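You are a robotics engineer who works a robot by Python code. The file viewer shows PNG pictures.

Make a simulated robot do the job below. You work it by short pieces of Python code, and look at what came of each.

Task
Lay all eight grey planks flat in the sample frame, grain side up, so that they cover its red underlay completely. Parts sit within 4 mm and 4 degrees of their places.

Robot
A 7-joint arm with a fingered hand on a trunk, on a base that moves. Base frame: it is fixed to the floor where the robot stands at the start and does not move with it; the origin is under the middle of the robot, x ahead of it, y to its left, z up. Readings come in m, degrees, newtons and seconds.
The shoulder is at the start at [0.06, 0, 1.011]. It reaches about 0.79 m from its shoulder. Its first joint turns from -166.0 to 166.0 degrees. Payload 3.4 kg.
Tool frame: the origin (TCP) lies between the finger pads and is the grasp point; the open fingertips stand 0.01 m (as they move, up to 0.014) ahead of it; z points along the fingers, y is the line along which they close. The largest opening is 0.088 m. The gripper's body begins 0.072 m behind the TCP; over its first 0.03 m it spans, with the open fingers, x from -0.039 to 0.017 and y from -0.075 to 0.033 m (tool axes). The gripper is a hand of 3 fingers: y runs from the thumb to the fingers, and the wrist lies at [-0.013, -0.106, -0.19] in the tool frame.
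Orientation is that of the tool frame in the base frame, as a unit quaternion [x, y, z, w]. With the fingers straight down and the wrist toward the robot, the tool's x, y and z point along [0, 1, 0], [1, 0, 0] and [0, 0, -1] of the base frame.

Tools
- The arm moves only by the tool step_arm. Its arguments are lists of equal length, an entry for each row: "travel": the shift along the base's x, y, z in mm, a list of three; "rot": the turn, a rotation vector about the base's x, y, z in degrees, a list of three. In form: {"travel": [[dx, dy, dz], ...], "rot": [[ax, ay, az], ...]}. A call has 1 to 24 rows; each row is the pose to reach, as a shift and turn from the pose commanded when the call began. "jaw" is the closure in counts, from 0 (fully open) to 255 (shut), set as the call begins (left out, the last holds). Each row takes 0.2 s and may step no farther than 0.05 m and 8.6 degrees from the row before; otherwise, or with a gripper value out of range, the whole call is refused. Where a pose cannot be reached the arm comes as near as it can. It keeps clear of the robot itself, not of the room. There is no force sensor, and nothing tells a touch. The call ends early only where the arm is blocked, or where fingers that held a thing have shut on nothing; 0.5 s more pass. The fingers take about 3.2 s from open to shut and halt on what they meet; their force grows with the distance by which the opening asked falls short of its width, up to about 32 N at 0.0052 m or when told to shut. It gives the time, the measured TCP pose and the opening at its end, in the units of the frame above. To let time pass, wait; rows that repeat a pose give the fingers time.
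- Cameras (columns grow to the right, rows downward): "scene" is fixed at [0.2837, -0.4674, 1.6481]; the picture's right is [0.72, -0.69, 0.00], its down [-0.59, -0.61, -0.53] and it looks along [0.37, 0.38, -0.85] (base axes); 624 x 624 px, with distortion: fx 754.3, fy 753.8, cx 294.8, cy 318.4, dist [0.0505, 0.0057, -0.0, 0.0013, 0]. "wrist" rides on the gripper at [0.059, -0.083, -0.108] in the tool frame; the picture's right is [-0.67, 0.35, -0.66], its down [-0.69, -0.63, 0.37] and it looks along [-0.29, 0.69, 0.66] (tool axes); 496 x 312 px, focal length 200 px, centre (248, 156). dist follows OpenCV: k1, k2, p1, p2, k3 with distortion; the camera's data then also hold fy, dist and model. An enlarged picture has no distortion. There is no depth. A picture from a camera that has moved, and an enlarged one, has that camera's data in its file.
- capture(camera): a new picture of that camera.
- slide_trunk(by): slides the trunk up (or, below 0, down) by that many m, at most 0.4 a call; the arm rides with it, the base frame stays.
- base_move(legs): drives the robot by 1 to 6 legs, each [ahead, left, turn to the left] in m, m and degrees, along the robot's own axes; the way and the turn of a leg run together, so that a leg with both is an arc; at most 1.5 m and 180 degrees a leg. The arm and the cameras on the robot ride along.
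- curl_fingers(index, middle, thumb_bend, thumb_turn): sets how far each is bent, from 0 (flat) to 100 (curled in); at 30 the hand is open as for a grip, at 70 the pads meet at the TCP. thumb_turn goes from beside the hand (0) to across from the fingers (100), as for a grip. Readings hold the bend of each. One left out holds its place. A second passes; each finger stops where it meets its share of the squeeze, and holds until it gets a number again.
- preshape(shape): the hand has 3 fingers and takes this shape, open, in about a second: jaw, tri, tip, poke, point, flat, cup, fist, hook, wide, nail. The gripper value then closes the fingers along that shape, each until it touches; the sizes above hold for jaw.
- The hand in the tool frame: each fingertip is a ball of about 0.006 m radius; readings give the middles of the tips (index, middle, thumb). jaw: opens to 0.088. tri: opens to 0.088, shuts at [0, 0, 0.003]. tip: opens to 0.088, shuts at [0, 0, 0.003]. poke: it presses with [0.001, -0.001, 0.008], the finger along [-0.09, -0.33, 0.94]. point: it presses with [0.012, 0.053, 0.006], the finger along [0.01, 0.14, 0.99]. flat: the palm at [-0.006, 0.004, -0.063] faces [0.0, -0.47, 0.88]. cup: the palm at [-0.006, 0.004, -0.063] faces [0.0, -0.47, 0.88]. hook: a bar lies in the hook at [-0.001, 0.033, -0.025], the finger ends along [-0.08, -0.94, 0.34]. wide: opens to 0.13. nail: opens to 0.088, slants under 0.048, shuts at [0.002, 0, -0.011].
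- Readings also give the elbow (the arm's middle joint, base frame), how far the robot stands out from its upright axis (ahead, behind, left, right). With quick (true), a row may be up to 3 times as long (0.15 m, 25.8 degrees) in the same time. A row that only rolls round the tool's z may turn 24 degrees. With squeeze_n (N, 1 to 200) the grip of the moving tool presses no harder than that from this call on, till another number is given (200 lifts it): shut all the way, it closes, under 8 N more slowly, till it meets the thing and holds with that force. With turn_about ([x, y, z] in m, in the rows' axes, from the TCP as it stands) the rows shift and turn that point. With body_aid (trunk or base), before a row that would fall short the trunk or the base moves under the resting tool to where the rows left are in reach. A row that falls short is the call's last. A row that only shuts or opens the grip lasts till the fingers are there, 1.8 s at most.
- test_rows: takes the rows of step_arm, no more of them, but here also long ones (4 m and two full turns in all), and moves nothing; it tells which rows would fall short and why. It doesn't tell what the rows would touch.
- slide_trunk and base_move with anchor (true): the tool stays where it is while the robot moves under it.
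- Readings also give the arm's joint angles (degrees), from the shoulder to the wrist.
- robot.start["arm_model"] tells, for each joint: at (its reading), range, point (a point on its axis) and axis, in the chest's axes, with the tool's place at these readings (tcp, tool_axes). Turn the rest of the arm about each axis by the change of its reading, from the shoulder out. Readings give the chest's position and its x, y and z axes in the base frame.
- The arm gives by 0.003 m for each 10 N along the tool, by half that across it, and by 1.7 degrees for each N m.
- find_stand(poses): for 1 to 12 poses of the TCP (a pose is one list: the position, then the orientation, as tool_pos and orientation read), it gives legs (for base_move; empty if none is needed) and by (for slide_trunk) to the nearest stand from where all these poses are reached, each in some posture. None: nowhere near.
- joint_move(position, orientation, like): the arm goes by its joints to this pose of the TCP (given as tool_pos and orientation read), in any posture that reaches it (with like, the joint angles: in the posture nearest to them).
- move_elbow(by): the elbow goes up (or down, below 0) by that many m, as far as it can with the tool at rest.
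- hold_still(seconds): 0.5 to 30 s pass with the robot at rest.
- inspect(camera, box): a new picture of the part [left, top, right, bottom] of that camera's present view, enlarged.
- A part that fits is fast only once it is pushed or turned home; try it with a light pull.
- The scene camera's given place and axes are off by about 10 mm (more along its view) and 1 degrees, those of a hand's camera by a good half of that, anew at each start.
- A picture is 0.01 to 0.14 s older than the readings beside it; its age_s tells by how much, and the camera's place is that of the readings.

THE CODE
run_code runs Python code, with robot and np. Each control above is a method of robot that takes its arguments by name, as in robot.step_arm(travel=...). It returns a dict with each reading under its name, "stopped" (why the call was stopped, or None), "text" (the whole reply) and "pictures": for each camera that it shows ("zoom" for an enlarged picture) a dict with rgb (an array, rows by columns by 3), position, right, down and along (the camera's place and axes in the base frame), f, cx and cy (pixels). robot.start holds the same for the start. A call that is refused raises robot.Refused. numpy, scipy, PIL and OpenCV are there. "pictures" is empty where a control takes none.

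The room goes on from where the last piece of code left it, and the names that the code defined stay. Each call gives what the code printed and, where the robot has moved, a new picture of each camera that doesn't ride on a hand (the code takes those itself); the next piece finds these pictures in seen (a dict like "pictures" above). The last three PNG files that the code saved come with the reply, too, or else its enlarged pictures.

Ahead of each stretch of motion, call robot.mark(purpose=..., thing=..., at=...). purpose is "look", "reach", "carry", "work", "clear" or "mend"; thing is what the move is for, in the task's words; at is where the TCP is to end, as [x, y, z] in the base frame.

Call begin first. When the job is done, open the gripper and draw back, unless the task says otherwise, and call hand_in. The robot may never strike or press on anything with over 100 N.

Request:
begin()

```text
The code runs in /workdir/runs/start0.
t: 0.0
tool_pos: [0.2992, -0.255, 1.0991]
orientation: [0.707, 0.708, 0.0, 0.0]
width: 0.0877
shape: jaw
bend: [30.0, 30.0, 30.0, 97.0]
fingertips: [[0.0048, 0.0488, 0.0023], [-0.0094, 0.0487, 0.0028], [0.0004, -0.051, 0.0017]]
joint angles: [46.3, -10.7, -14.6, 103.7, 31.2, 70.0, -67.6]
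elbow: [0.0423, 0.0076, 1.2752]
trunk travel left (down, up): [-0.484, 0.106]
robot x, y, heading: [-0.0006, 0.002, 0.0]
stands out: [0.364, 0.245, 0.24, 0.313]
chest position: [-0.0014, -0.0003, 1.0107]
chest axes: [[1.0, 0.0, 0.0007], [0.0, 1.0, -0.0002], [-0.0007, 0.0002, 1.0]]
at 0 s; pictures: scene
```

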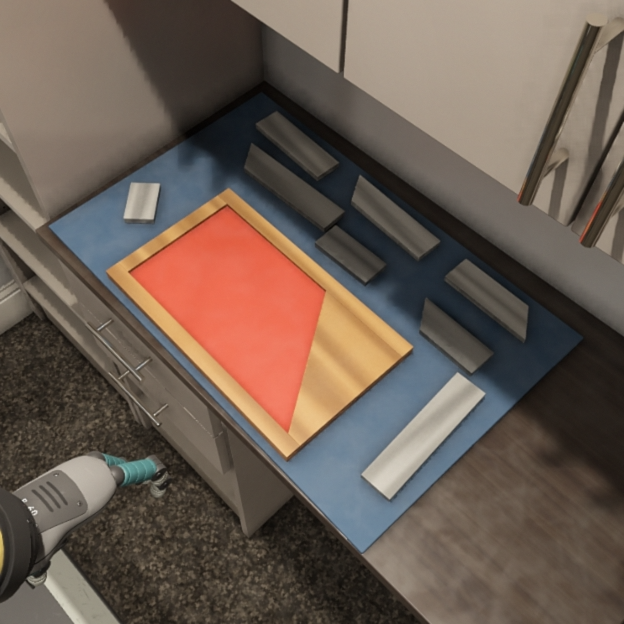

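```python
import json
from PIL import Image
print({k:(v if k!='pictures' else list(v)) for k,v in robot.start.items()})
p=robot.start['pictures']['scene']
print({k:v for k,v in p.items() if k!='rgb'})
r=robot.capture(camera='wrist')
print(r['text'])
w=r['pictures']['wrist']; print({k:v for k,v in w.items() if k!='rgb'})
Image.fromarray(w['rgb']).resize((992,624)).save('w.png')
r=robot.inspect(camera='scene',box=[220,90,460,330])
z=r['pictures']['zoom']; print({k:v for k,v in z.items() if k!='rgb'},z['rgb'].shape)
Image.fromarray(z['rgb']).save('z1.png')
r=robot.inspect(camera='scene',box=[330,240,600,510])
z=r['pictures']['zoom']
Image.fromarray(z['rgb']).save('z2.png')
```

```text
{'stopped': None, 'text': 't: 0.0\ntool_pos: [0.2992, -0.255, 1.0991]\norientation: [0.707, 0.708, 0.0, 0.0]\nwidth: 0.0877\nshape: jaw\nbend: [30.0, 30.0, 30.0, 97.0]\nfingertips: [[0.0048, 0.0488, 0.0023], [-0.0094, 0.0487, 0.0028], [0.0004, -0.051, 0.0017]]\njoint angles: [46.3, -10.7, -14.6, 103.7, 31.2, 70.0, -67.6]\nelbow: [0.0423, 0.0076, 1.2752]\ntrunk travel left (down, up): [-0.484, 0.106]\nrobot x, y, heading: [-0.0006, 0.002, 0.0]\nstands out: [0.364, 0.245, 0.24, 0.313]\nchest position: [-0.0014, -0.0003, 1.0107]\nchest axes: [[1.0, 0.0, 0.0007], [0.0, 1.0, -0.0002], [-0.0007, 0.0002, 1.0]]', 't': 0.0, 'tool_pos': [0.2992, -0.255, 1.0991], 'orientation': [0.707, 0.708, 0.0, 0.0], 'width': 0.0877, 'shape': 'jaw', 'bend': [30.0, 30.0, 30.0, 97.0], 'fingertips': [[0.0048, 0.0488, 0.0023], [-0.0094, 0.0487, 0.0028], [0.0004, -0.051, 0.0017]], 'joint angles': [46.3, -10.7, -14.6, 103.7, 31.2, 70.0, -67.6], 'elbow': [0.0423, 0.0076, 1.2752], 'trunk travel left (down, up)': [-0.484, 0.106], 'robot x, y, heading': [-0.0006, 0.002, 0.0], 'stands out': [0.364, 0.245, 0.24, 0.313], 'chest position':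 [-0.0014, -0.0003, 1.0107], 'chest axes': [[1.0, 0.0, 0.0007], [0.0, 1.0, -0.0002], [-0.0007, 0.0002, 1.0]], 'pictures': ['scene', 'wrist'], 'arm_model': {'at': [46.32, -10.67, -14.59, 103.72, 31.16, 69.95, -67.63], 'range': [[-164.0, 164.0], [-84.0, 118.0], [-147.0, 147.0], [2.0, 147.0], [-164.0, 164.0], [-115.0, 115.0], [-172.0, 172.0]], 'point': [[0.0606, -0.0002, -0.1532], [0.0607, -0.0002, 0.0003], [0.0508, 0.0102, 0.0771], [0.0439, 0.0051, 0.2623], [0.0923, -0.0838, 0.2906], [0.1961, -0.2674, 0.278], [0.2382, -0.2674, 0.2221]], 'axis': [[-0.0007, 0.0002, -1.0], [0.7233, 0.6906, -0.0004], [-0.1272, 0.1337, 0.9828], [0.8709, 0.4892, 0.0461], [0.4913, -0.869, -0.0594], [0.7396, 0.3801, 0.5555], [0.6006, -0.0002, -0.7995]], 'slides': [False, False, False, False, False, False, False], 'tcp': [0.3017, -0.2547, 0.0881], 'tool_axes': [[0.0005, 1.0, 0.0001], [1.0, -0.0005, -0.0015], [-0.0015, 0.0001, -1.0]]}}
{'position': array([ 0.2837, -0.4674,  1.6481]), 'right': array([ 0.7191, -0.6949,  0.    ]), 'down': array([-0.5897, -0.6102, -0.529 ]), 'along': array([ 0.3676,  0.3804, -0.8486]), 'f': 754.3, 'cx': 294.8, 'cy': 318.4, 'fy': 753.8, 'dist': array([ 0.0505,  0.0057, -0.    ,  0.0013,  0.    ]), 'model': 'radial', 'age_s': 0.048}
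taken
{'position': array([ 0.2166, -0.1955,  1.2071]), 'right': array([ 0.3485, -0.6701,  0.6554]), 'down': array([-0.6299, -0.6853, -0.3656]), 'along': array([ 0.6941, -0.2854, -0.6609]), 'f': 199.8, 'cx': 248.0, 'cy': 156.0, 'age_s': 0.054}
{'position': array([ 0.2837, -0.4674,  1.6481]), 'right': array([ 0.7191, -0.6949,  0.    ]), 'down': array([-0.5897, -0.6102, -0.529 ]), 'along': array([ 0.3676,  0.3804, -0.8486]), 'f': 1965.7, 'cx': 194.9, 'cy': 593.1, 'age_s': 0.048} (624, 624, 3)
at 0 s; pictures: w.png, z1.png, z2.png
```

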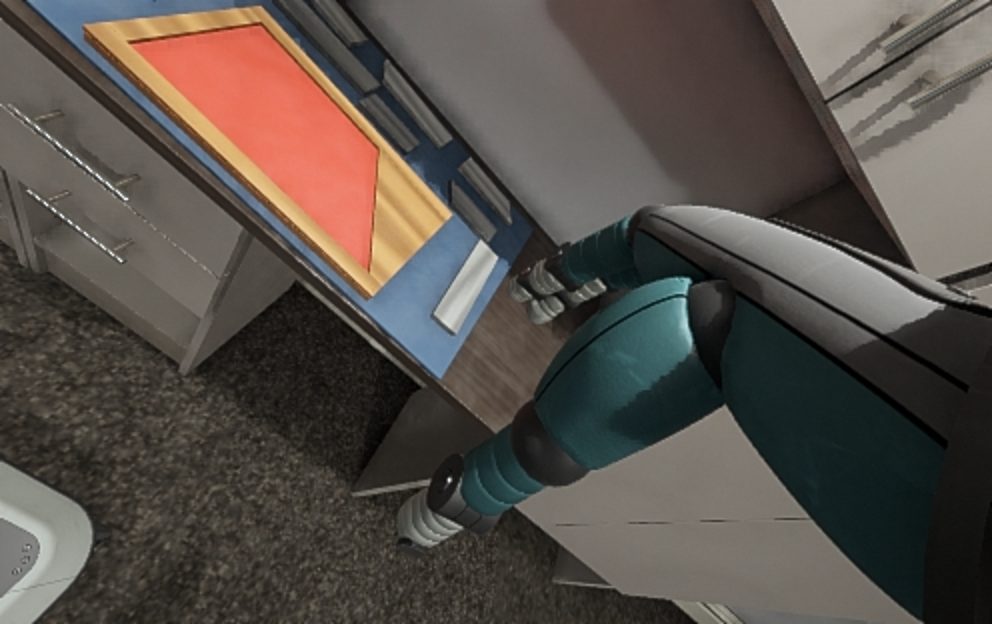

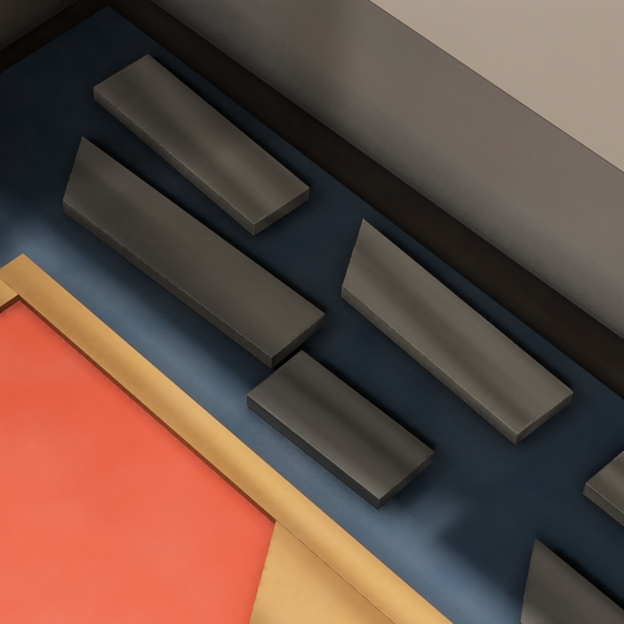

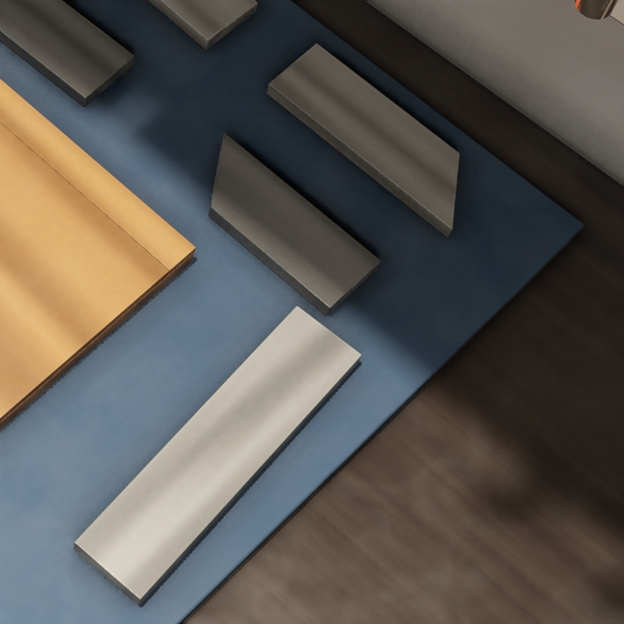

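```python
import cv2, pickle
W0=w
S0=robot.start['pictures']['scene']
Z={}
def zoom(name,box,cam='scene'):
    r=robot.inspect(camera=cam,box=box)
    z=r['pictures']['zoom']; Z[name]=z
    return z
def show(z,fn,gamma=1.0,gain=1.0,scale=1):
    a=z['rgb'].astype(float)/255*gain
    a=(np.clip(a,0,1)**gamma*255).astype(np.uint8)
    im=Image.fromarray(a)
    if scale!=1: im=im.resize((int(im.width*scale),int(im.height*scale)),Image.BICUBIC)
    im.save(fn)
# mosaic at 6x
tiles={}
for i in range(0,6):
    for j in range(0,6):
        if j==0 and i>3: continue
        box=[i*104,j*104,(i+1)*104,(j+1)*104]
        tiles[(i,j)]=zoom(f't{i}{j}',box)
for k,z in tiles.items(): print(k,z['f'],z['cx'],z['cy'],z['rgb'].shape)
```

```text
(0, 0) 4571.2 1768.3 1909.2 (624, 624, 3)
(0, 1) 4545.3 1765.1 1284.3 (624, 624, 3)
(0, 2) 4538.0 1765.3 662.2 (624, 624, 3)
(0, 3) 4538.0 1765.3 38.2 (624, 624, 3)
(0, 4) 4545.3 1765.6 -584.2 (624, 624, 3)
(0, 5) 4567.5 1767.9 -1208.3 (624, 624, 3)
(1, 0) 4549.0 1143.8 1906.3 (624, 624, 3)
(1, 1) 4538.0 1144.0 1285.5 (624, 624, 3)
(1, 2) 4527.0 1143.3 662.1 (624, 624, 3)
(1, 3) 4530.7 1144.0 38.2 (624, 624, 3)
(1, 4) 4541.7 1145.0 -586.0 (624, 624, 3)
(1, 5) 4545.3 1143.4 -1205.4 (624, 624, 3)
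(2, 0) 4549.0 521.3 1908.0 (624, 624, 3)
(2, 1) 4530.7 520.7 1284.9 (624, 624, 3)
(2, 2) 4527.0 520.8 662.1 (624, 624, 3)
(2, 3) 4527.0 520.8 38.1 (624, 624, 3)
(2, 4) 4530.7 520.7 -584.6 (624, 624, 3)
(2, 5) 4541.7 521.0 -1206.0 (624, 624, 3)
(3, 0) 4545.3 -101.6 1905.7 (624, 624, 3)
(3, 1) 4534.3 -102.4 1285.1 (624, 624, 3)
(3, 2) 4527.0 -102.7 662.1 (624, 624, 3)
(3, 3) 4527.0 -102.7 38.1 (624, 624, 3)
(3, 4) 4538.0 -102.9 -585.8 (624, 624, 3)
(3, 5) 4545.3 -102.1 -1206.5 (624, 624, 3)
(4, 1) 4545.3 -724.8 1285.2 (624, 624, 3)
(4, 2) 4534.3 -724.3 662.2 (624, 624, 3)
(4, 3) 4534.3 -724.3 38.2 (624, 624, 3)
(4, 4) 4545.3 -725.1 -585.3 (624, 624, 3)
(4, 5) 4560.1 -724.4 -1207.8 (624, 624, 3)
(5, 1) 4552.7 -1342.2 1282.8 (624, 624, 3)
(5, 2) 4552.7 -1345.4 662.3 (624, 624, 3)
(5, 3) 4549.0 -1344.1 38.3 (624, 624, 3)
(5, 4) 4549.0 -1341.3 -582.2 (624, 624, 3)
(5, 5) 4578.7 -1346.0 -1207.4 (624, 624, 3)
at 0 s; pictures: 036_zoom.png, 037_zoom.png, 038_zoom.png
```

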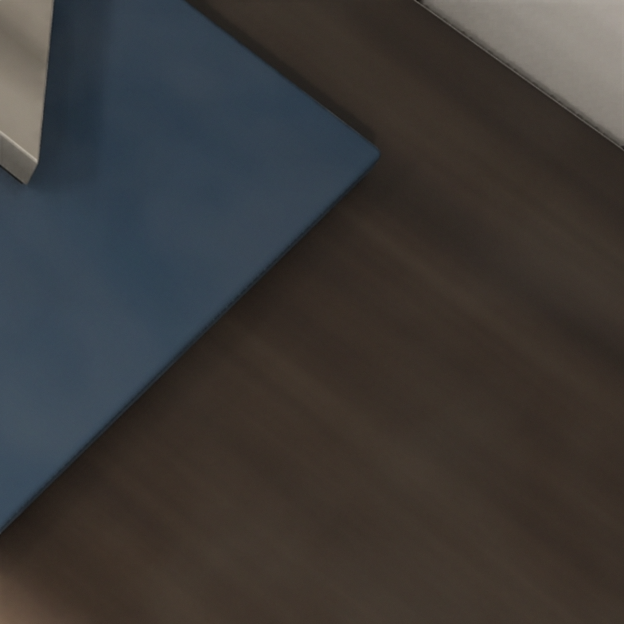

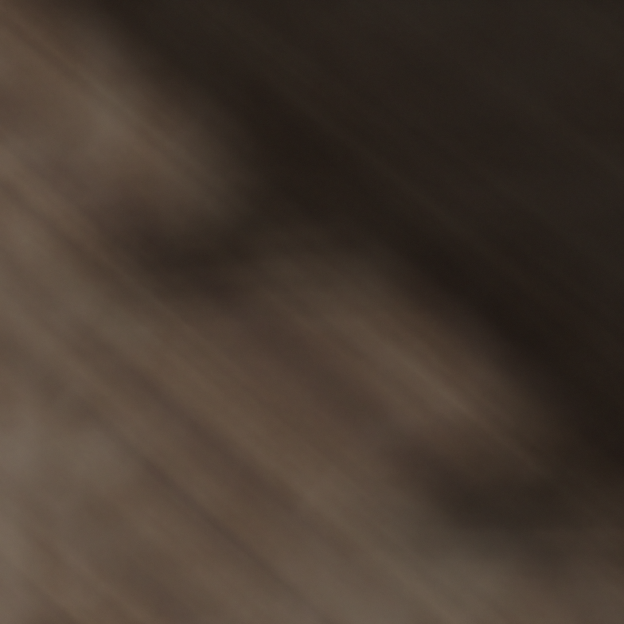

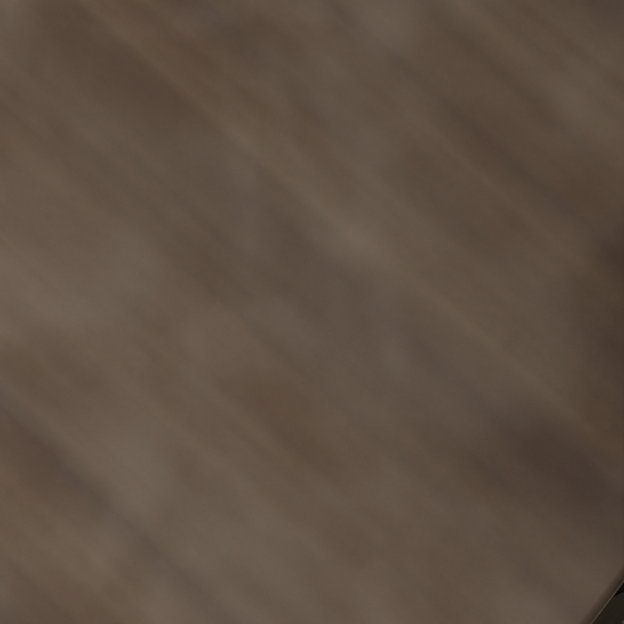

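```python
def ray(c,u,v):
    if 'dist' in c and c.get('dist') is not None:
        K=np.array([[c['f'],0,c['cx']],[0,c.get('fy',c['f']),c['cy']],[0,0,1]])
        x,y=cv2.undistortPoints(np.array([[[u,v]]],float),K,np.array(c['dist'],float))[0,0]
    else:
        x=(u-c['cx'])/c['f']; y=(v-c['cy'])/c['f']
    d=x*np.array(c['right'])+y*np.array(c['down'])+np.array(c['along'])
    return np.array(c['position'],float),d/np.linalg.norm(d)
def onz(c,u,v,z):
    o,d=ray(c,u,v); return o+d*(z-o[2])/d[2]
def proj(c,P):
    P=np.asarray(P,float); q=P-np.array(c['position'])
    zz=q@np.array(c['along'])
    x=q@np.array(c['right'])/zz; y=q@np.array(c['down'])/zz
    if 'dist' in c and c.get('dist') is not None:
        k1,k2,p1,p2,k3=c['dist']; r2=x*x+y*y; g=1+k1*r2+k2*r2*r2+k3*r2**3
        x,y=x*g+2*p1*x*y+p2*(r2+2*x*x), y*g+p1*(r2+2*y*y)+2*p2*x*y
    return np.stack([c['cx']+c['f']*x,c['cy']+c.get('fy',c['f'])*y],-1)
def tri(rays):
    A=np.zeros((3,3));b=np.zeros(3)
    for o,d in rays:
        M=np.eye(3)-np.outer(d,d);A+=M;b+=M@o
    P=np.linalg.solve(A,b)
    return P,[np.linalg.norm(np.cross(P-o,d)) for o,d in rays]
pairs=[((107,270),(84,25)),((229,188),(264,7)),((412,349),(452,213)),((287,456),(369,294)),((130,272),(131,42)),((226,206),(259,25)),((326,291),(379,148)),((289,432),(369,272)),((361,551),(441,378))]
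for a,b in pairs:
    print(tri([ray(S0,*a),ray(W0,b[0]/2,b[1]/2)]))
z=zoom('w1',[30,0,280,200],'wrist'); print(z['rgb'].shape,z['f'],z['cx'],z['cy']); show(z,'w1.png',scale=2)
```

```text
(array([0.52259274, 0.15474035, 0.78993668]), [np.float64(0.0012430507853084104), np.float64(0.001243050785308485)])
(array([0.74026087, 0.14378802, 0.79752702]), [np.float64(0.0020289454827218736), np.float64(0.0020289454827220137)])
(array([ 0.72869834, -0.22372692,  0.80017153]), [np.float64(0.0022013377568822225), np.float64(0.0022013377568824146)])
(array([ 0.51304959, -0.21639563,  0.79273589]), [np.float64(0.0009678892100486451), np.float64(0.0009678892100485052)])
(array([0.54115268, 0.12516999, 0.79735096]), [np.float64(0.0008681635817406145), np.float64(0.0008681635817406027)])
(array([0.71993173, 0.12937846, 0.78624994]), [np.float64(0.0014229452660590406), np.float64(0.0014229452660590707)])
(array([ 0.71389398, -0.08329085,  0.79617114]), [np.float64(9.55781924945939e-05), np.float64(9.557819249453221e-05)])
(array([ 0.53442411, -0.1976787 ,  0.7973172 ]), [np.float64(0.00038355780305272336), np.float64(0.00038355780305266134)])
(array([ 0.49636799, -0.35419065,  0.78752387]), [np.float64(0.000564423695019787), np.float64(0.0005644236950196796)])
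(312, 496, 3) 311.8 386.9 243.4
at 0 s; pictures: w1.png
```

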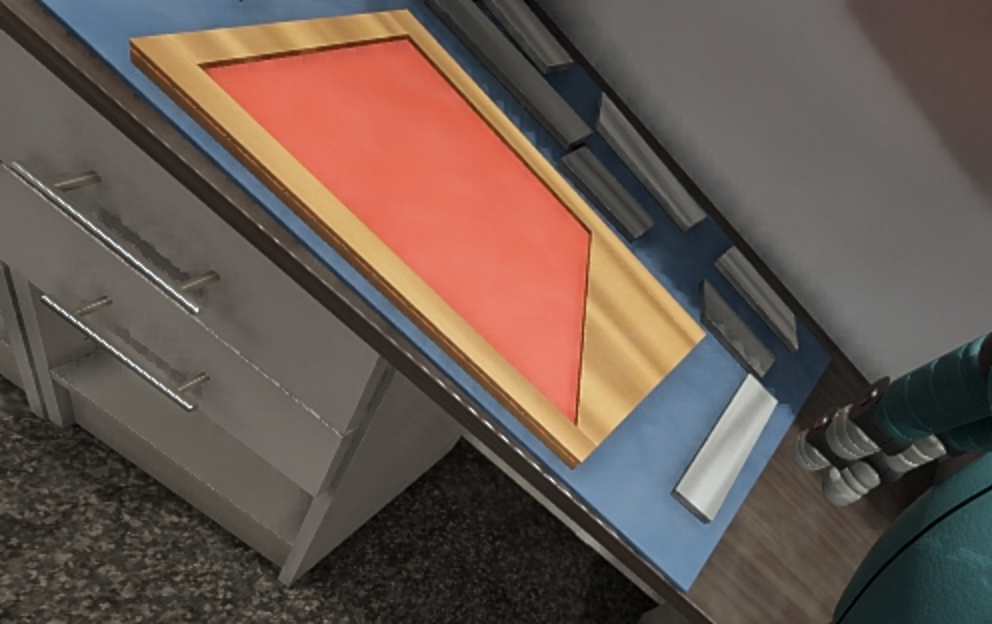

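```python
def ortho(cams,x0,x1,y0,y1,z,res=0.001,camfix=None):
    # rows: x from x1 (top) to x0 ; columns: y from y1 (left) to y0
    xs=np.arange(x1,x0,-res); ys=np.arange(y1,y0,-res)
    X,Y=np.meshgrid(xs,ys,indexing='ij')
    P=np.stack([X,Y,np.full_like(X,z)],-1)
    out=np.zeros(X.shape+(3,),np.float32); wt=np.zeros(X.shape,np.float32)
    for c in cams:
        if camfix: c=camfix(c)
        uv=proj(c,P).astype(np.float32)
        h,w_=c['rgb'].shape[:2]
        zz=(P-np.array(c['position']))@np.array(c['along'])
        m=(uv[...,0]>=-1)&(uv[...,0]<=w_)&(uv[...,1]>=-1)&(uv[...,1]<=h)&(zz>0)
        if not m.any(): continue
        im=cv2.remap(c['rgb'],uv[...,0],uv[...,1],cv2.INTER_LINEAR,borderMode=cv2.BORDER_REPLICATE)
        out[m]+=im[m]; wt[m]+=1
    return (out/np.maximum(wt,1)[...,None]).astype(np.uint8)
o=ortho(list(tiles.values()),0.45,1.0,-0.42,0.38,0.797,0.0005)
Image.fromarray((255*(o/255.)**0.7).astype(np.uint8)).save('o.png')
```

```text
at 0 s; pictures: o.png
```

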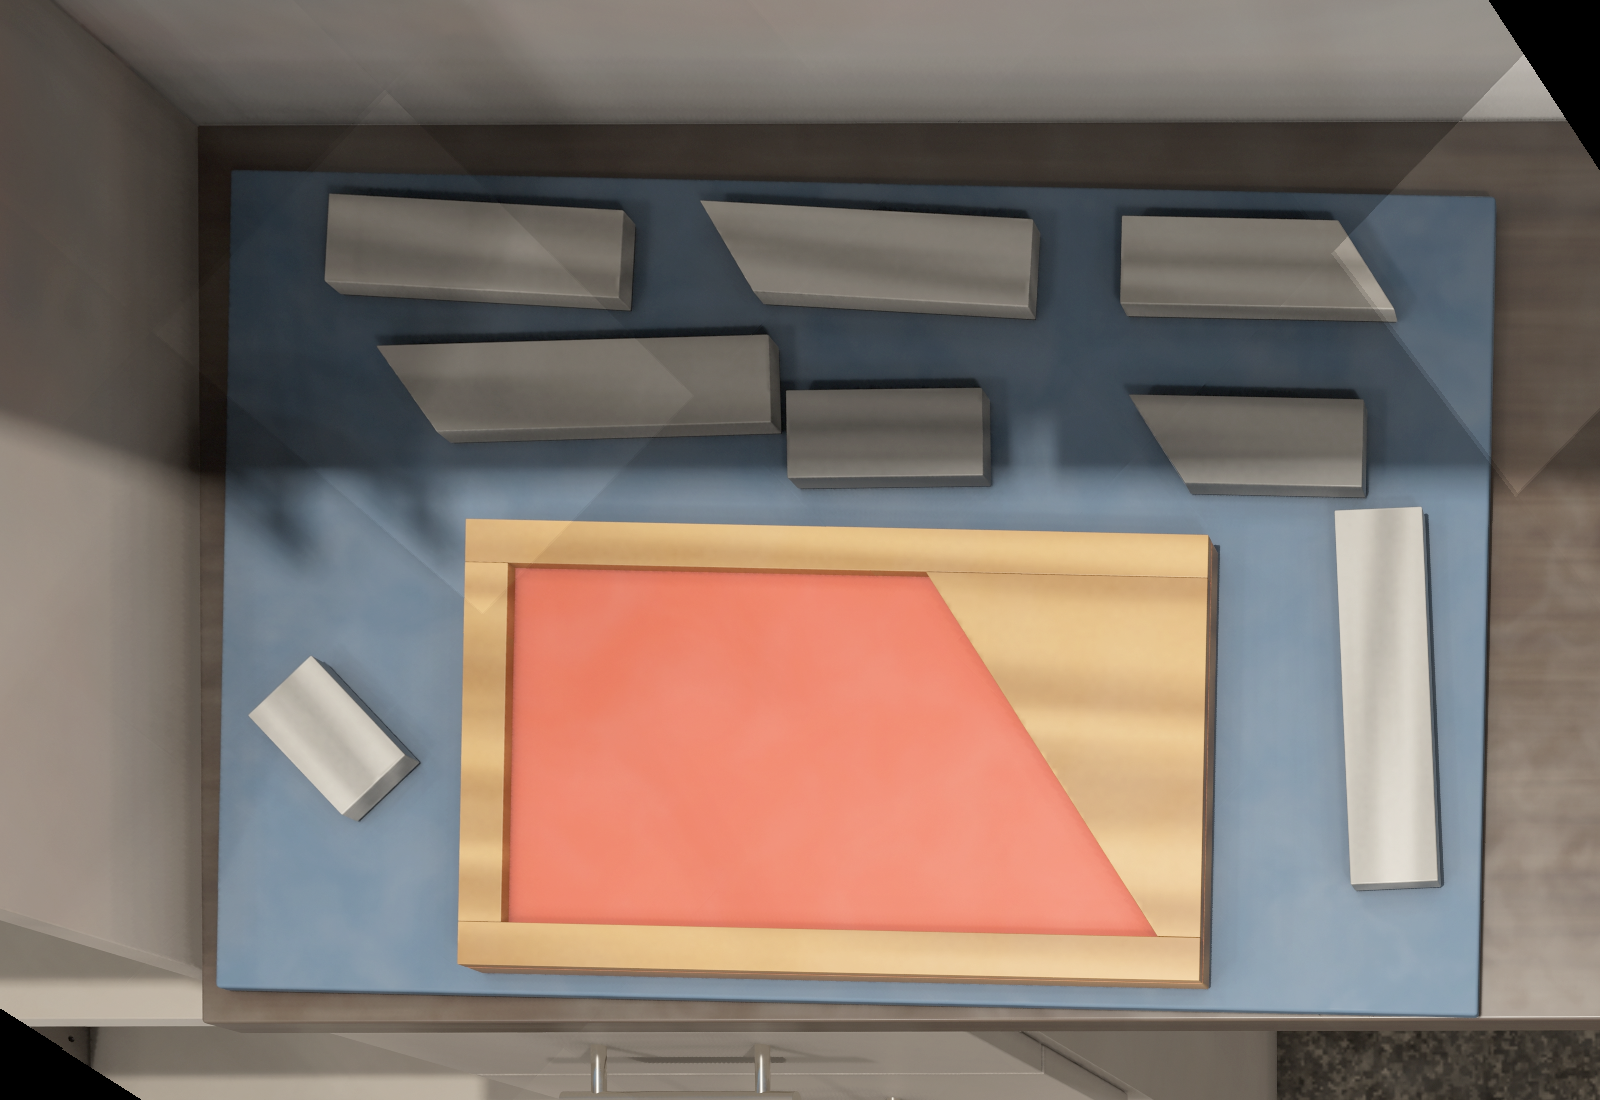

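```python
z=zoom('C',[90,165,194,269]); show(z,'a.png',gamma=0.8,scale=1.5)
z=zoom('B',[298,200,402,304]); show(z,'b.png',gamma=0.7,scale=1.5)
z=zoom('hand',[80,420,184,524]); show(z,'c.png',gamma=0.7,scale=1.5)
```

```text
at 0 s; pictures: a.png, b.png, c.png
```

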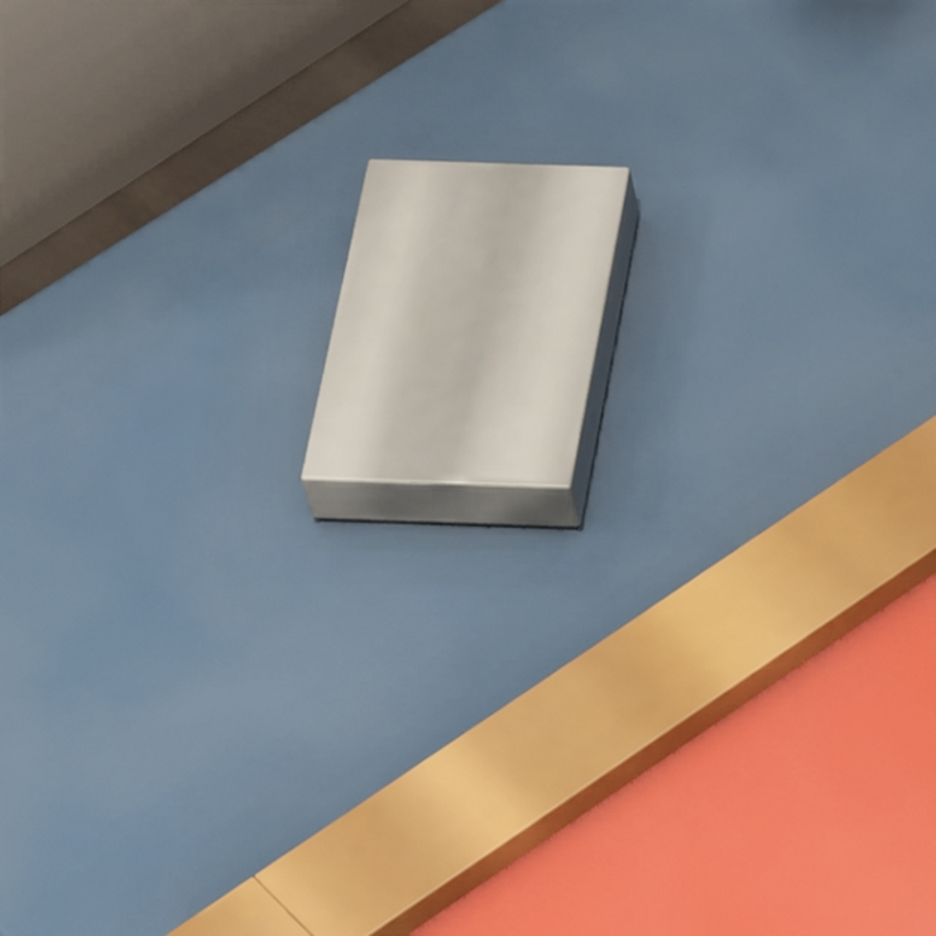

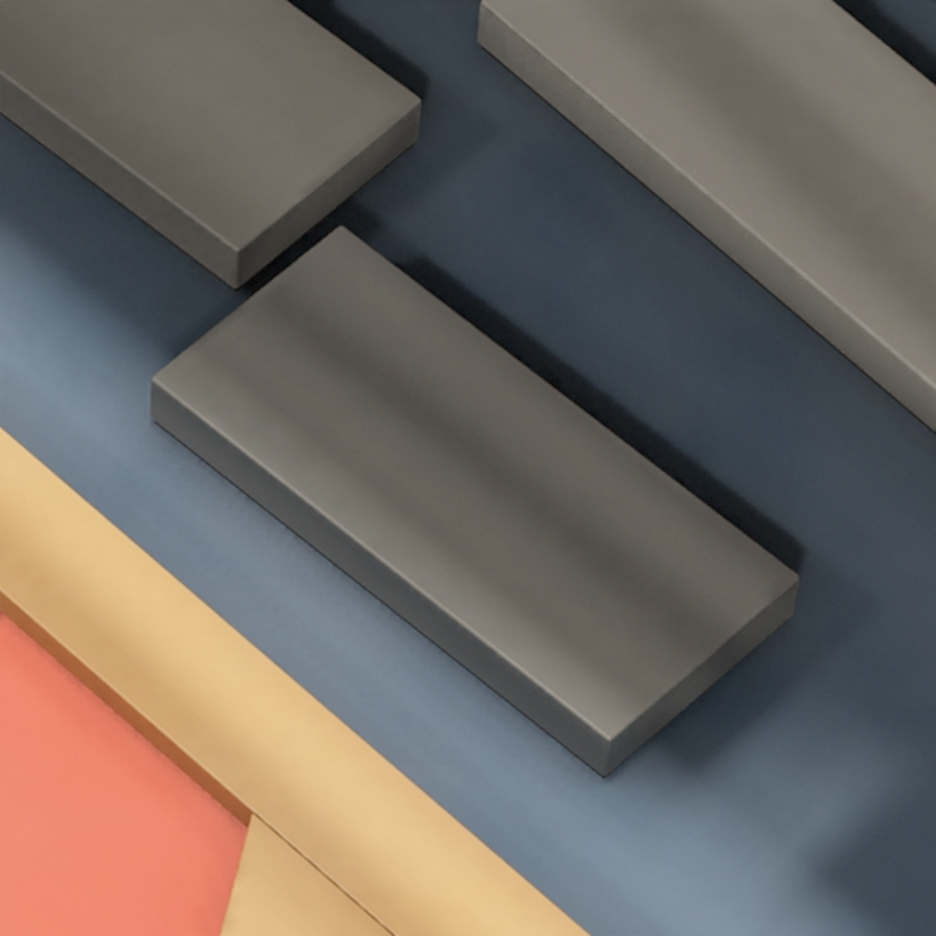

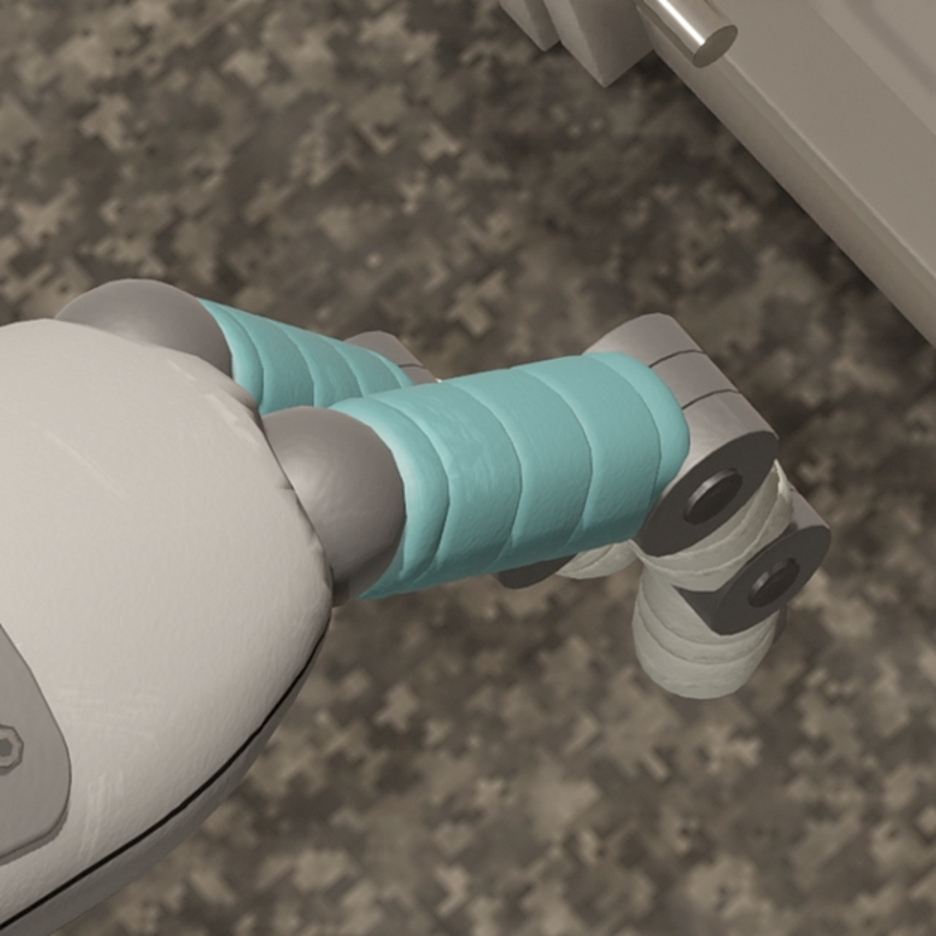

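```python
from scipy.spatial.transform import Rotation as Ro
from scipy.optimize import least_squares
from scipy.ndimage import map_coordinates, gaussian_filter
st=robot.start
R0=Ro.from_quat(st['orientation']).as_matrix(); p0=np.array(st['tool_pos'])
tips=p0+np.array(st['fingertips'])@R0.T
print(proj(Z['hand'],tips)*1.5, proj(W0,tips))
def draw(z,fn,pts=(),segs=(),gamma=0.8,scale=1.5,circ=()):
    a=((z['rgb']/255.)**gamma*255).astype(np.uint8)
    a=cv2.resize(a,None,fx=scale,fy=scale,interpolation=cv2.INTER_CUBIC)
    f=lambda P:tuple(int(round(x*16)) for x in np.clip((proj(z,P)+0.5)*scale-0.5,-1e4,1e4))
    for P in pts: cv2.circle(a,f(P),40,(255,0,0),-1,cv2.LINE_AA,4)
    for A,B in segs: cv2.line(a,f(A),f(B),(0,255,0),1,cv2.LINE_AA,4)
    for P in circ:
        o=np.array(z['position']);d=P-o;d/=np.linalg.norm(d);e1=np.cross(d,[0,0,1.]);e1/=np.linalg.norm(e1);e2=np.cross(d,e1)
        q=[f(P+0.006*(np.cos(t)*e1+np.sin(t)*e2)) for t in np.linspace(0,6.283,30)]
        for i in range(29): cv2.line(a,q[i],q[i+1],(255,255,0),1,cv2.LINE_AA,4)
    if fn: Image.fromarray(a).save(fn)
    return a
z=zoom('wf',[235,110,335,173],'wrist'); draw(z,'a.png',circ=tips,scale=2)
z=zoom('wt',[170,220,270,283],'wrist'); draw(z,'b.png',circ=tips,scale=2)
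draw(Z['hand'],'c.png',circ=tips)
print((np.array(W0['position'])-p0)@R0, np.array(W0['right'])@R0,np.array(W0['down'])@R0,np.array(W0['along'])@R0)
```

```text
[[ 689.8068695   523.29202717]
 [ 796.30521722  643.39315042]
 [-273.8750555  1408.15027404]] [[259.23946983 150.440136  ]
 [268.92075177 161.39005474]
 [209.88969169 265.03841926]]
[ 0.05961669 -0.08251582 -0.108     ] [-0.67059191  0.34755251 -0.6554    ] [-0.684409   -0.63086799  0.3656    ] [-0.28638077  0.69369591  0.6609    ]
at 0 s; pictures: a.png, b.png, c.png
```

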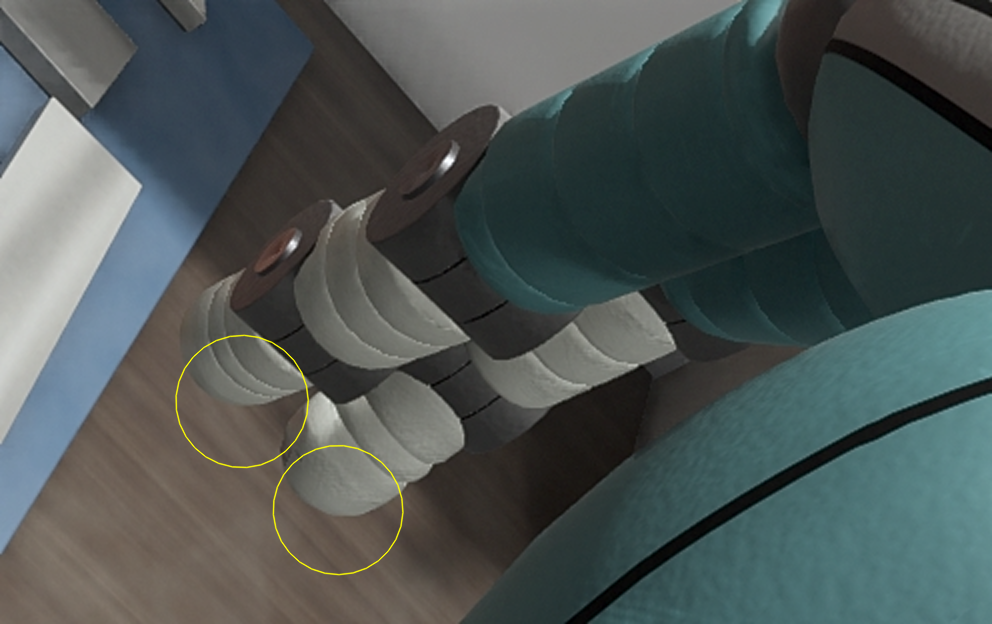

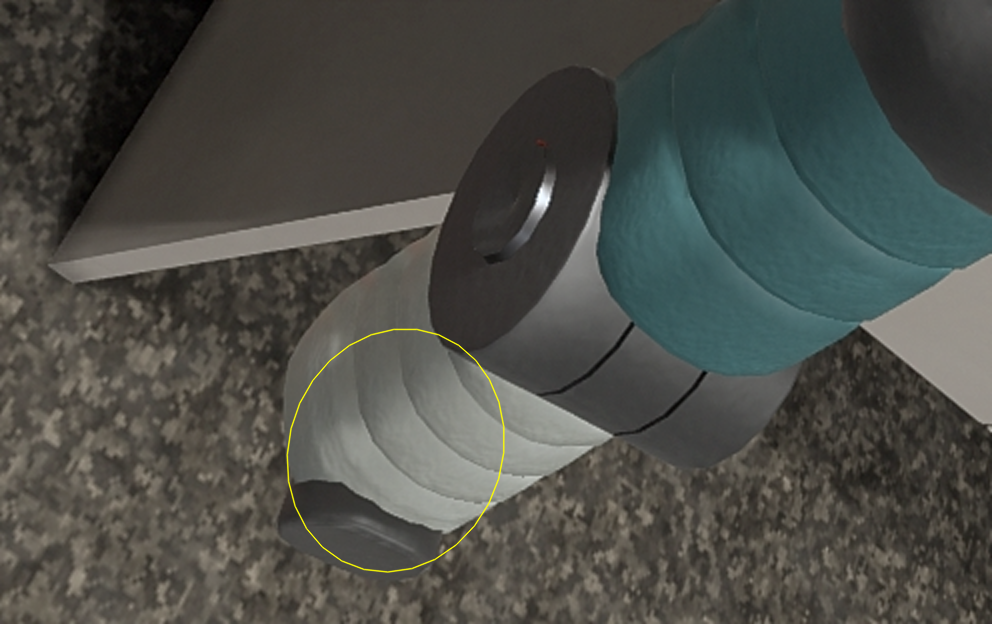

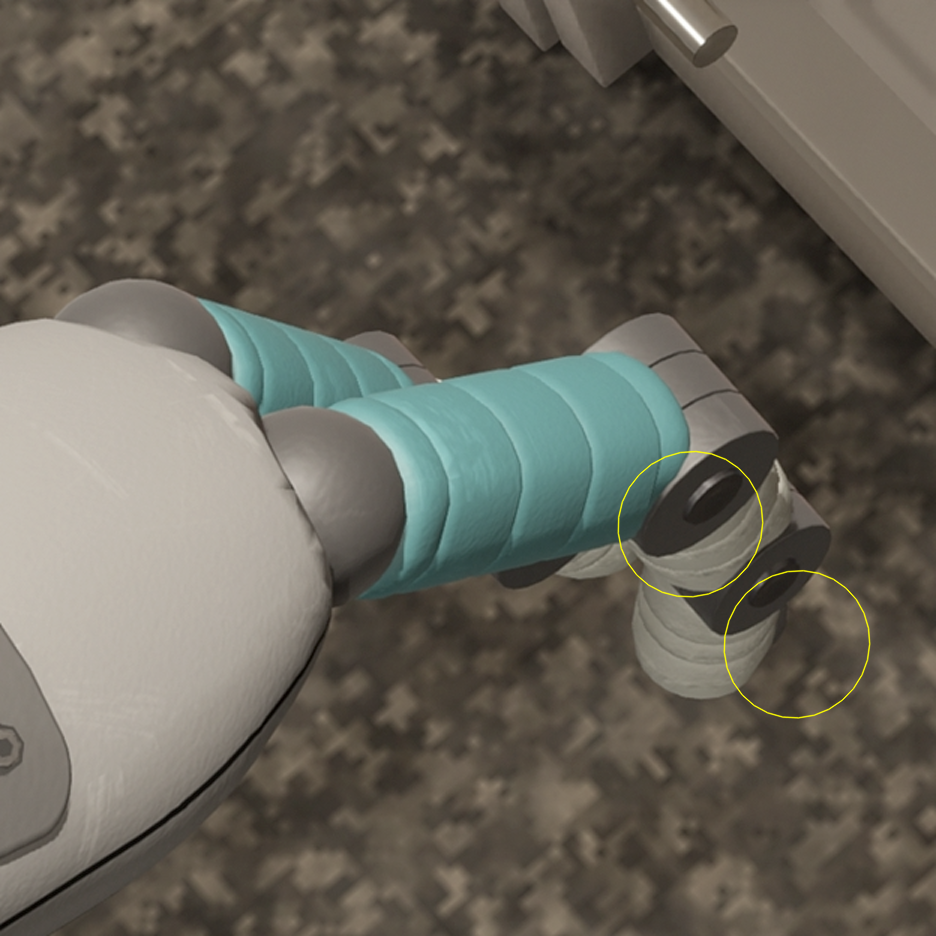

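```python
def o2w(c,r): return np.array([1.0-r*0.0005,0.38-c*0.0005])
# local frames: a = across (toward far side when laid), b = along to the left (as base x,y when laid). yaw about z.
# plank origin: middle of its mid-line; slanted end at -b, long side at -a
G0=dict(zm=0.787,T=0.010,hF=0.010,hU=0.004,W=0.0435,k=0.667,H=0.179,Lb=0.3285,rim=0.0215,Lo=0.371,
        fx=o2w(501,921)[0],fy=o2w(501,921)[1],fa=np.radians(-1.25))
init={'A':[(329,194),(624,211),(620,297),(325,281)],'B':[(786,391),(982,388),(984,475),(788,478)],'C':[(311,656),(405,755),(342,814),(249,715)],
'D':[(1438,880),(1422,507),(1335,511),(1351,884)],
'E':[(1028,306),(754,291),(700,200),(1033,219)],'F':[(1122,216),(1339,221),(1394,309),(1120,302)],'G':[(771,421),(437,431),(377,346),(769,335)],'H':[(1362,487),(1186,483),(1128,394),(1364,400)]}
init['D']=[(1422,507),(1438,880),(1351,884),(1335,511)]
SL='EFGH'
for n,c in init.items():
    P=np.array([o2w(*q) for q in c]); l=(P[0]+P[3])/2; r_=(P[1]+P[2])/2; b=l-r_
    G0[n+'x'],G0[n+'y']=(l+r_)/2; G0[n+'L']=np.linalg.norm(b); G0[n+'a']=np.arctan2(-b[0],b[1])
for k in ['s0','s1','s2','s3','s4','s5','w0','w1','w2','w3','w4','w5']: G0[k]=0.
def Rz(a): return np.array([[np.cos(a),-np.sin(a),0],[np.sin(a),np.cos(a),0],[0,0,1]])
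def plank_local(g,n):
    W=g['W'];L=g[n+'L'];s=g['k']*W/2 if n in SL else 0
    return np.array([[W/2,L/2,0],[W/2,-L/2+s,0],[-W/2,-L/2-s,0],[-W/2,L/2,0]])  # clockwise from above
def plank_pts(g,n):
    return plank_local(g,n)@Rz(g[n+'a']).T+[g[n+'x'],g[n+'y'],g['zm']+g['T']+(g['hU'] if g.get(n+'in') else 0)]
def F2W(g,P): return np.asarray(P,float)@Rz(g['fa']).T+[g['fx'],g['fy'],g['zm']]
def W2F(g,P): return (np.asarray(P,float)-[g['fx'],g['fy'],g['zm']])@Rz(g['fa'])
def model_edges(g,names='ABCDEFGH',frame=True):
    E={}
    for n in names:
        P=plank_pts(g,n)
        for i in range(4):
            A,B=P[i],P[(i+1)%4]; d=B-A; out=np.array([-d[1],d[0],0])/np.linalg.norm(d)
            E[f'{n}t{i}']=(A,B,None); E[f'{n}b{i}']=(A-[0,0,g['T']],B-[0,0,g['T']],out)
    if frame:
        H,Lb,r,h=g['H'],g['Lb'],g['rim'],g['hF']
        I=F2W(g,[[H,0,h],[H,-Lb+g['k']*H,h],[0,-Lb,h],[0,0,h]])
        O=F2W(g,[[H+r,r,h],[H+r,r-g['Lo'],h],[-r,r-g['Lo'],h],[-r,r,h]])
        for i in range(4):
            A,B=I[i],I[(i+1)%4]; d=B-A; out=-np.array([-d[1],d[0],0])/np.linalg.norm(d); dz=np.array([0,0,h-g['hU']])
            E[f'It{i}']=(A,B,None);E[f'Ib{i}']=(A-dz,B-dz,out)
            E[f'Ot{i}']=(O[i],O[(i+1)%4],None)
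    return E
def fixcam(c,g):
    d=dict(c)
    if 'tp' in c:
        R=c['tR']; dR=R@Ro.from_rotvec([g['w3'],g['w4'],g['w5']]).as_matrix()@R.T
        d['position']=np.array(c['position'])+R@np.array([g['w0'],g['w1'],g['w2']])
        v=c.get('vid')
        if v and v+'0' in g:
            dV=Ro.from_rotvec([g[v+'3'],g[v+'4'],g[v+'5']]).as_matrix()
            d['position']=c['tp']+dV@(d['position']-c['tp'])+np.array([g[v+'0'],g[v+'1'],g[v+'2']]); dR=dV@dR
    else:
        dR=Ro.from_rotvec([g['s3'],g['s4'],g['s5']]).as_matrix()
        d['position']=np.array(c['position'])+[g['s0'],g['s1'],g['s2']]
    for k in('right','down','along'): d[k]=dR@np.array(c[k])
    return d
def find_edges(c,g,E,rad=5,step=12,thr=2.5,mask=None,prior=None):
    cf=fixcam(c,g); 
    if '_sm' not in c: c['_sm']=gaussian_filter(255*(c['rgb']/255.)**0.7,(0.8,0.8,0))
    im=c['_sm']; h,w_=im.shape[:2]; obs={}
    for k,(A,B,out) in E.items():
        v=cf['position']-(A+B)/2
        if out is not None and out@v/np.linalg.norm(v)<0.2: continue
        if min((A-cf['position'])@cf['along'],(B-cf['position'])@cf['along'])<0.02:
            ts=np.linspace(0,1,50); Q=A+ts[:,None]*(B-A); ok=(Q-cf['position'])@cf['along']>0.02
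            if ok.sum()<2: continue
            A,B=Q[ok][0],Q[ok][-1]
        a,b=proj(cf,A),proj(cf,B); L=np.linalg.norm(b-a)
        if L<20: continue
        t=(b-a)/L; n=np.array([-t[1],t[0]])
        C=a+np.arange(8,L-8,step)[:,None]*t
        C=C[(C[:,0]>rad+4)&(C[:,0]<w_-rad-5)&(C[:,1]>rad+4)&(C[:,1]<h-rad-5)]
        if mask is not None and len(C): C=C[~mask(c,C)]
        if not len(C): continue
        s=np.arange(-rad,rad+.01,0.25); al=np.arange(-3,4)
        Q=C[:,None,None,:]+s[None,:,None,None]*n+al[None,None,:,None]*t
        V=np.stack([map_coordinates(im[...,i],[Q[...,1]-PO,Q[...,0]-PO],order=1) for i in range(3)],-1).mean(2)
        Gd=np.linalg.norm(gaussian_filter(V,(0,2,0),order=(0,1,0),mode='nearest'),axis=-1)*4
        Gw=Gd if prior is None else Gd*np.exp(-0.5*(s/prior)**2)*((Gd>=np.roll(Gd,1,1))&(Gd>=np.roll(Gd,-1,1)))
        j=Gw.argmax(1); ok=(Gd[np.arange(len(j)),j]>thr)&(j>2)&(j<len(s)-3)
        if ok.any(): obs[k]=(C+s[j][:,None]*n)[ok]
    return obs
PO=0.5
def edge_res(c,g,E,obs):
    cf=fixcam(c,g); M=np.array([cf['right'],cf['down'],cf['along']]); out=[]
    for k,q in obs.items():
        A,B,_=E[k]; n=M@np.cross(A-cf['position'],B-cf['position']); n/=np.hypot(n[0],n[1])
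        out.append((q[:,0]-c['cx'])*n[0]+(q[:,1]-c['cy'])*n[1]+c['f']*n[2])
    return np.concatenate(out) if out else np.zeros(0)
def fit(g,keys,data,Efun,priors={},extra=None,fs=0.7):
    x0=np.array([g[k] for k in keys])
    def f(x):
        gg=dict(g); gg.update(zip(keys,x)); E=Efun(gg)
        r=np.concatenate([edge_res(c,gg,E,o) for c,o in data])
        r=np.sign(r)*fs*np.sqrt(np.log1p((r/fs)**2))
        pr=[(gg[k]-m)/s for k,(m,s) in priors.items()]
        return np.concatenate([r,pr]+([extra(gg)] if extra else []))
    s=least_squares(f,x0,x_scale=0.001,max_nfev=40)
    gg=dict(g); gg.update(zip(keys,s.x))
    try: sd=np.sqrt(np.diag(np.linalg.inv(s.jac.T@s.jac)))
    except Exception: sd=np.zeros(len(keys))
    return gg,dict(zip(keys,sd)),s
g=dict(G0); TL=list(tiles.values())
geo=['T','hU','W','k','H','Lb','rim','Lo','fx','fy','fa']+[n+s for n in 'ABCDEFGH' for s in 'xyaL']
import time;t0=time.time()
for rad in (6,3.5):
    data=[(c,find_edges(c,g,model_edges(g),rad)) for c in TL]; data=[d for d in data if d[1]]
    g,sd,s=fit(g,geo+['s3','s4'],data,model_edges)
    print(len(s.fun),np.sqrt(np.mean(s.fun**2)),time.time()-t0)
for k in geo+['s3','s4']: print(k,round(np.degrees(g[k]),2) if k[-1] in 'a34' else round(g[k]*1000,2),round(sd[k]*1000,2),end=' | ')
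scene_data=data
```

```text
1971 0.3242486058434508 3.005131721496582
2000 0.32081090407073204 4.170405626296997
T 9.55 0.04 | hU 4.43 0.06 | W 43.61 0.03 | k 667.14 0.77 | H 179.38 0.08 | Lb 328.86 0.24 | rim 21.34 0.02 | Lo 371.12 0.23 | fx 533.94 0.5 | fy 131.76 0.86 | fa -1.31 0.27 | Ax 871.11 0.65 | Ay 144.1 0.81 | Aa -3.33 0.86 | AL 147.31 0.17 | Bx 777.78 0.62 | By -60.77 0.68 | Ba 0.71 1.27 | BL 97.84 0.11 | Cx 627.57 0.52 | Cy 218.95 0.92 | Ca -46.74 2.15 | CL 68.33 0.13 | Dx 646.66 0.59 | Dy -311.06 0.6 | Da -87.6 0.36 | DL 186.37 0.12 | Ex 866.48 0.67 | Ey -58.01 0.67 | Ea 176.68 0.76 | EL 152.0 0.14 | Fx 862.32 0.7 | Fy -240.22 0.61 | Fa -1.28 0.76 | FL 122.37 0.11 | Gx 802.54 0.61 | Gy 87.35 0.78 | Ga -178.49 0.66 | GL 181.75 0.18 | Hx 773.52 0.65 | Hy -247.83 0.61 | Ha 178.75 1.05 | HL 103.21 0.12 | s3 0.15 0.71 | s4 0.34 0.61 |
at 0 s; pictures: none, as the robot has not moved
```

```python
def plane(c,a,b):
    o,d1=ray(c,*a);_,d2=ray(c,*b);n=np.cross(d1,d2);n/=np.linalg.norm(n);return n,n@o
n1,d1=plane(S0,(232,0),(624,268)); n2,d2=plane(W0,(765/2,0),(905/2,275/2))
for y in(-0.5,-0.2,0): print('upper cab edge',np.linalg.solve([n1,n2,[0,1,0]],[d1,d2,y]))
for nm,a,b in [('h1',(525,202),(885,50)),('h2',(588,243),(912,100)),('drawer handle',(141,378),(127,197)),('dh2',(158,423),(121,260)),('unit foot',(247,536),(186,374))]:
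    print(nm,tri([ray(S0,*a),ray(W0,b[0]/2,b[1]/2)]))
print('unit foot on floor',onz(S0,247,536,0),onz(W0,93,187,0),'side panel',onz(W0,176,247,0))
print('base', [onz(W0,92/2,540/2,z) for z in (0.05,0.15,0.25)])
print('wall corner',onz(S0,264,80,0.785),'counter front',onz(S0,36,231,0.785),onz(S0,427,622,0.785))
am=robot.start['arm_model']; Q0=np.array(am['at']); RNG=np.array(am['range']); PT=np.array(am['point']); AX=np.array(am['axis']); AX/=np.linalg.norm(AX,axis=1)[:,None]
TA=np.array(am['tool_axes']).T; TCP0=np.array(am['tcp'])
def rodr(a,t):
    K=np.array([[0,-a[2],a[1]],[a[2],0,-a[0]],[-a[1],a[0],0]]);return np.eye(3)+np.sin(t)*K+(1-np.cos(t))*K@K
def fk(q):
    R=np.eye(3);t=np.zeros(3);pts=[];axs=[]
    for i in range(7):
        pts.append(R@PT[i]+t);axs.append(R@AX[i])
        Ri=rodr(AX[i],np.radians(q[i]-Q0[i])); t=t+R@(PT[i]-Ri@PT[i]); R=R@Ri
    return R@TCP0+t,R@TA,np.array(pts),np.array(axs)
np.set_printoptions(precision=4,suppress=True,linewidth=160)
p,R,pts,axs=fk(np.zeros(7));print(p,R,pts,axs,sep='\n')
p,R,pts,axs=fk(Q0);print((pts[5]-p)@R,(pts[6]-p)@R,axs[6]@R)
```

```text
upper cab edge [ 0.65611561 -0.5         1.22500162]
upper cab edge [ 0.65467535 -0.2         1.22795816]
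upper cab edge [0.65371517 0.         1.22992918]
h1 (array([ 0.62106368, -0.33417609,  1.26671278]), [np.float64(0.0022731093029893317), np.float64(0.002273109302989418)])
h2 (array([ 0.62229934, -0.38048897,  1.26811042]), [np.float64(0.004450516623137589), np.float64(0.004450516623137917)])
drawer handle (array([0.47622172, 0.05434864, 0.66416911]), [np.float64(0.0015882499940110325), np.float64(0.0015882499940110832)])
dh2 (array([0.47672622, 0.05599332, 0.49908496]), [np.float64(0.0022549364946094306), np.float64(0.0022549364946094024)])
unit foot (array([ 0.52392764, -0.07394149,  0.0594619 ]), [np.float64(0.0026215632138767496), np.float64(0.0026215632138767058)])
unit foot on floor [ 0.53509135 -0.05741516  0.        ] [ 0.5375663  -0.06936258  0.        ] side panel [ 0.53622095 -0.5995856   0.        ]
base [array([ 0.20327795, -0.19469457,  0.05      ]), array([ 0.20442928, -0.19476418,  0.15      ]), array([ 0.20558061, -0.19483379,  0.25      ])]
wall corner [0.94653282 0.29271231 0.785     ] counter front [0.49207543 0.28644407 0.785     ] [ 0.49311827 -0.45377468  0.785     ]
[0.0909 0.0124 0.7865]
[[ 0.0001 -0.7982  0.6024]
 [ 1.     -0.     -0.0002]
 [ 0.0002  0.6024  0.7982]]
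[[ 0.0606 -0.0002 -0.1532]
 [ 0.0607 -0.0002  0.0003]
 [ 0.0608 -0.0002  0.0784]
 [ 0.0951 -0.0002  0.2606]
 [ 0.0609 -0.0003  0.36  ]
 [ 0.061  -0.0003  0.5713]
 [ 0.0611 -0.0003  0.6413]]
[[-0.0007  0.0002 -1.    ]
 [ 0.0001  1.      0.0002]
 [ 0.0007 -0.0002  1.    ]
 [ 0.0001  1.      0.0002]
 [ 0.0006 -0.0001  1.    ]
 [ 0.      1.      0.0002]
 [ 0.0007 -0.0002  1.    ]]
[-0.0127 -0.1059 -0.1897] [-0.0127 -0.0637 -0.1339] [0.     0.6018 0.7986]
at 0 s; pictures: none, as the robot has not moved
```

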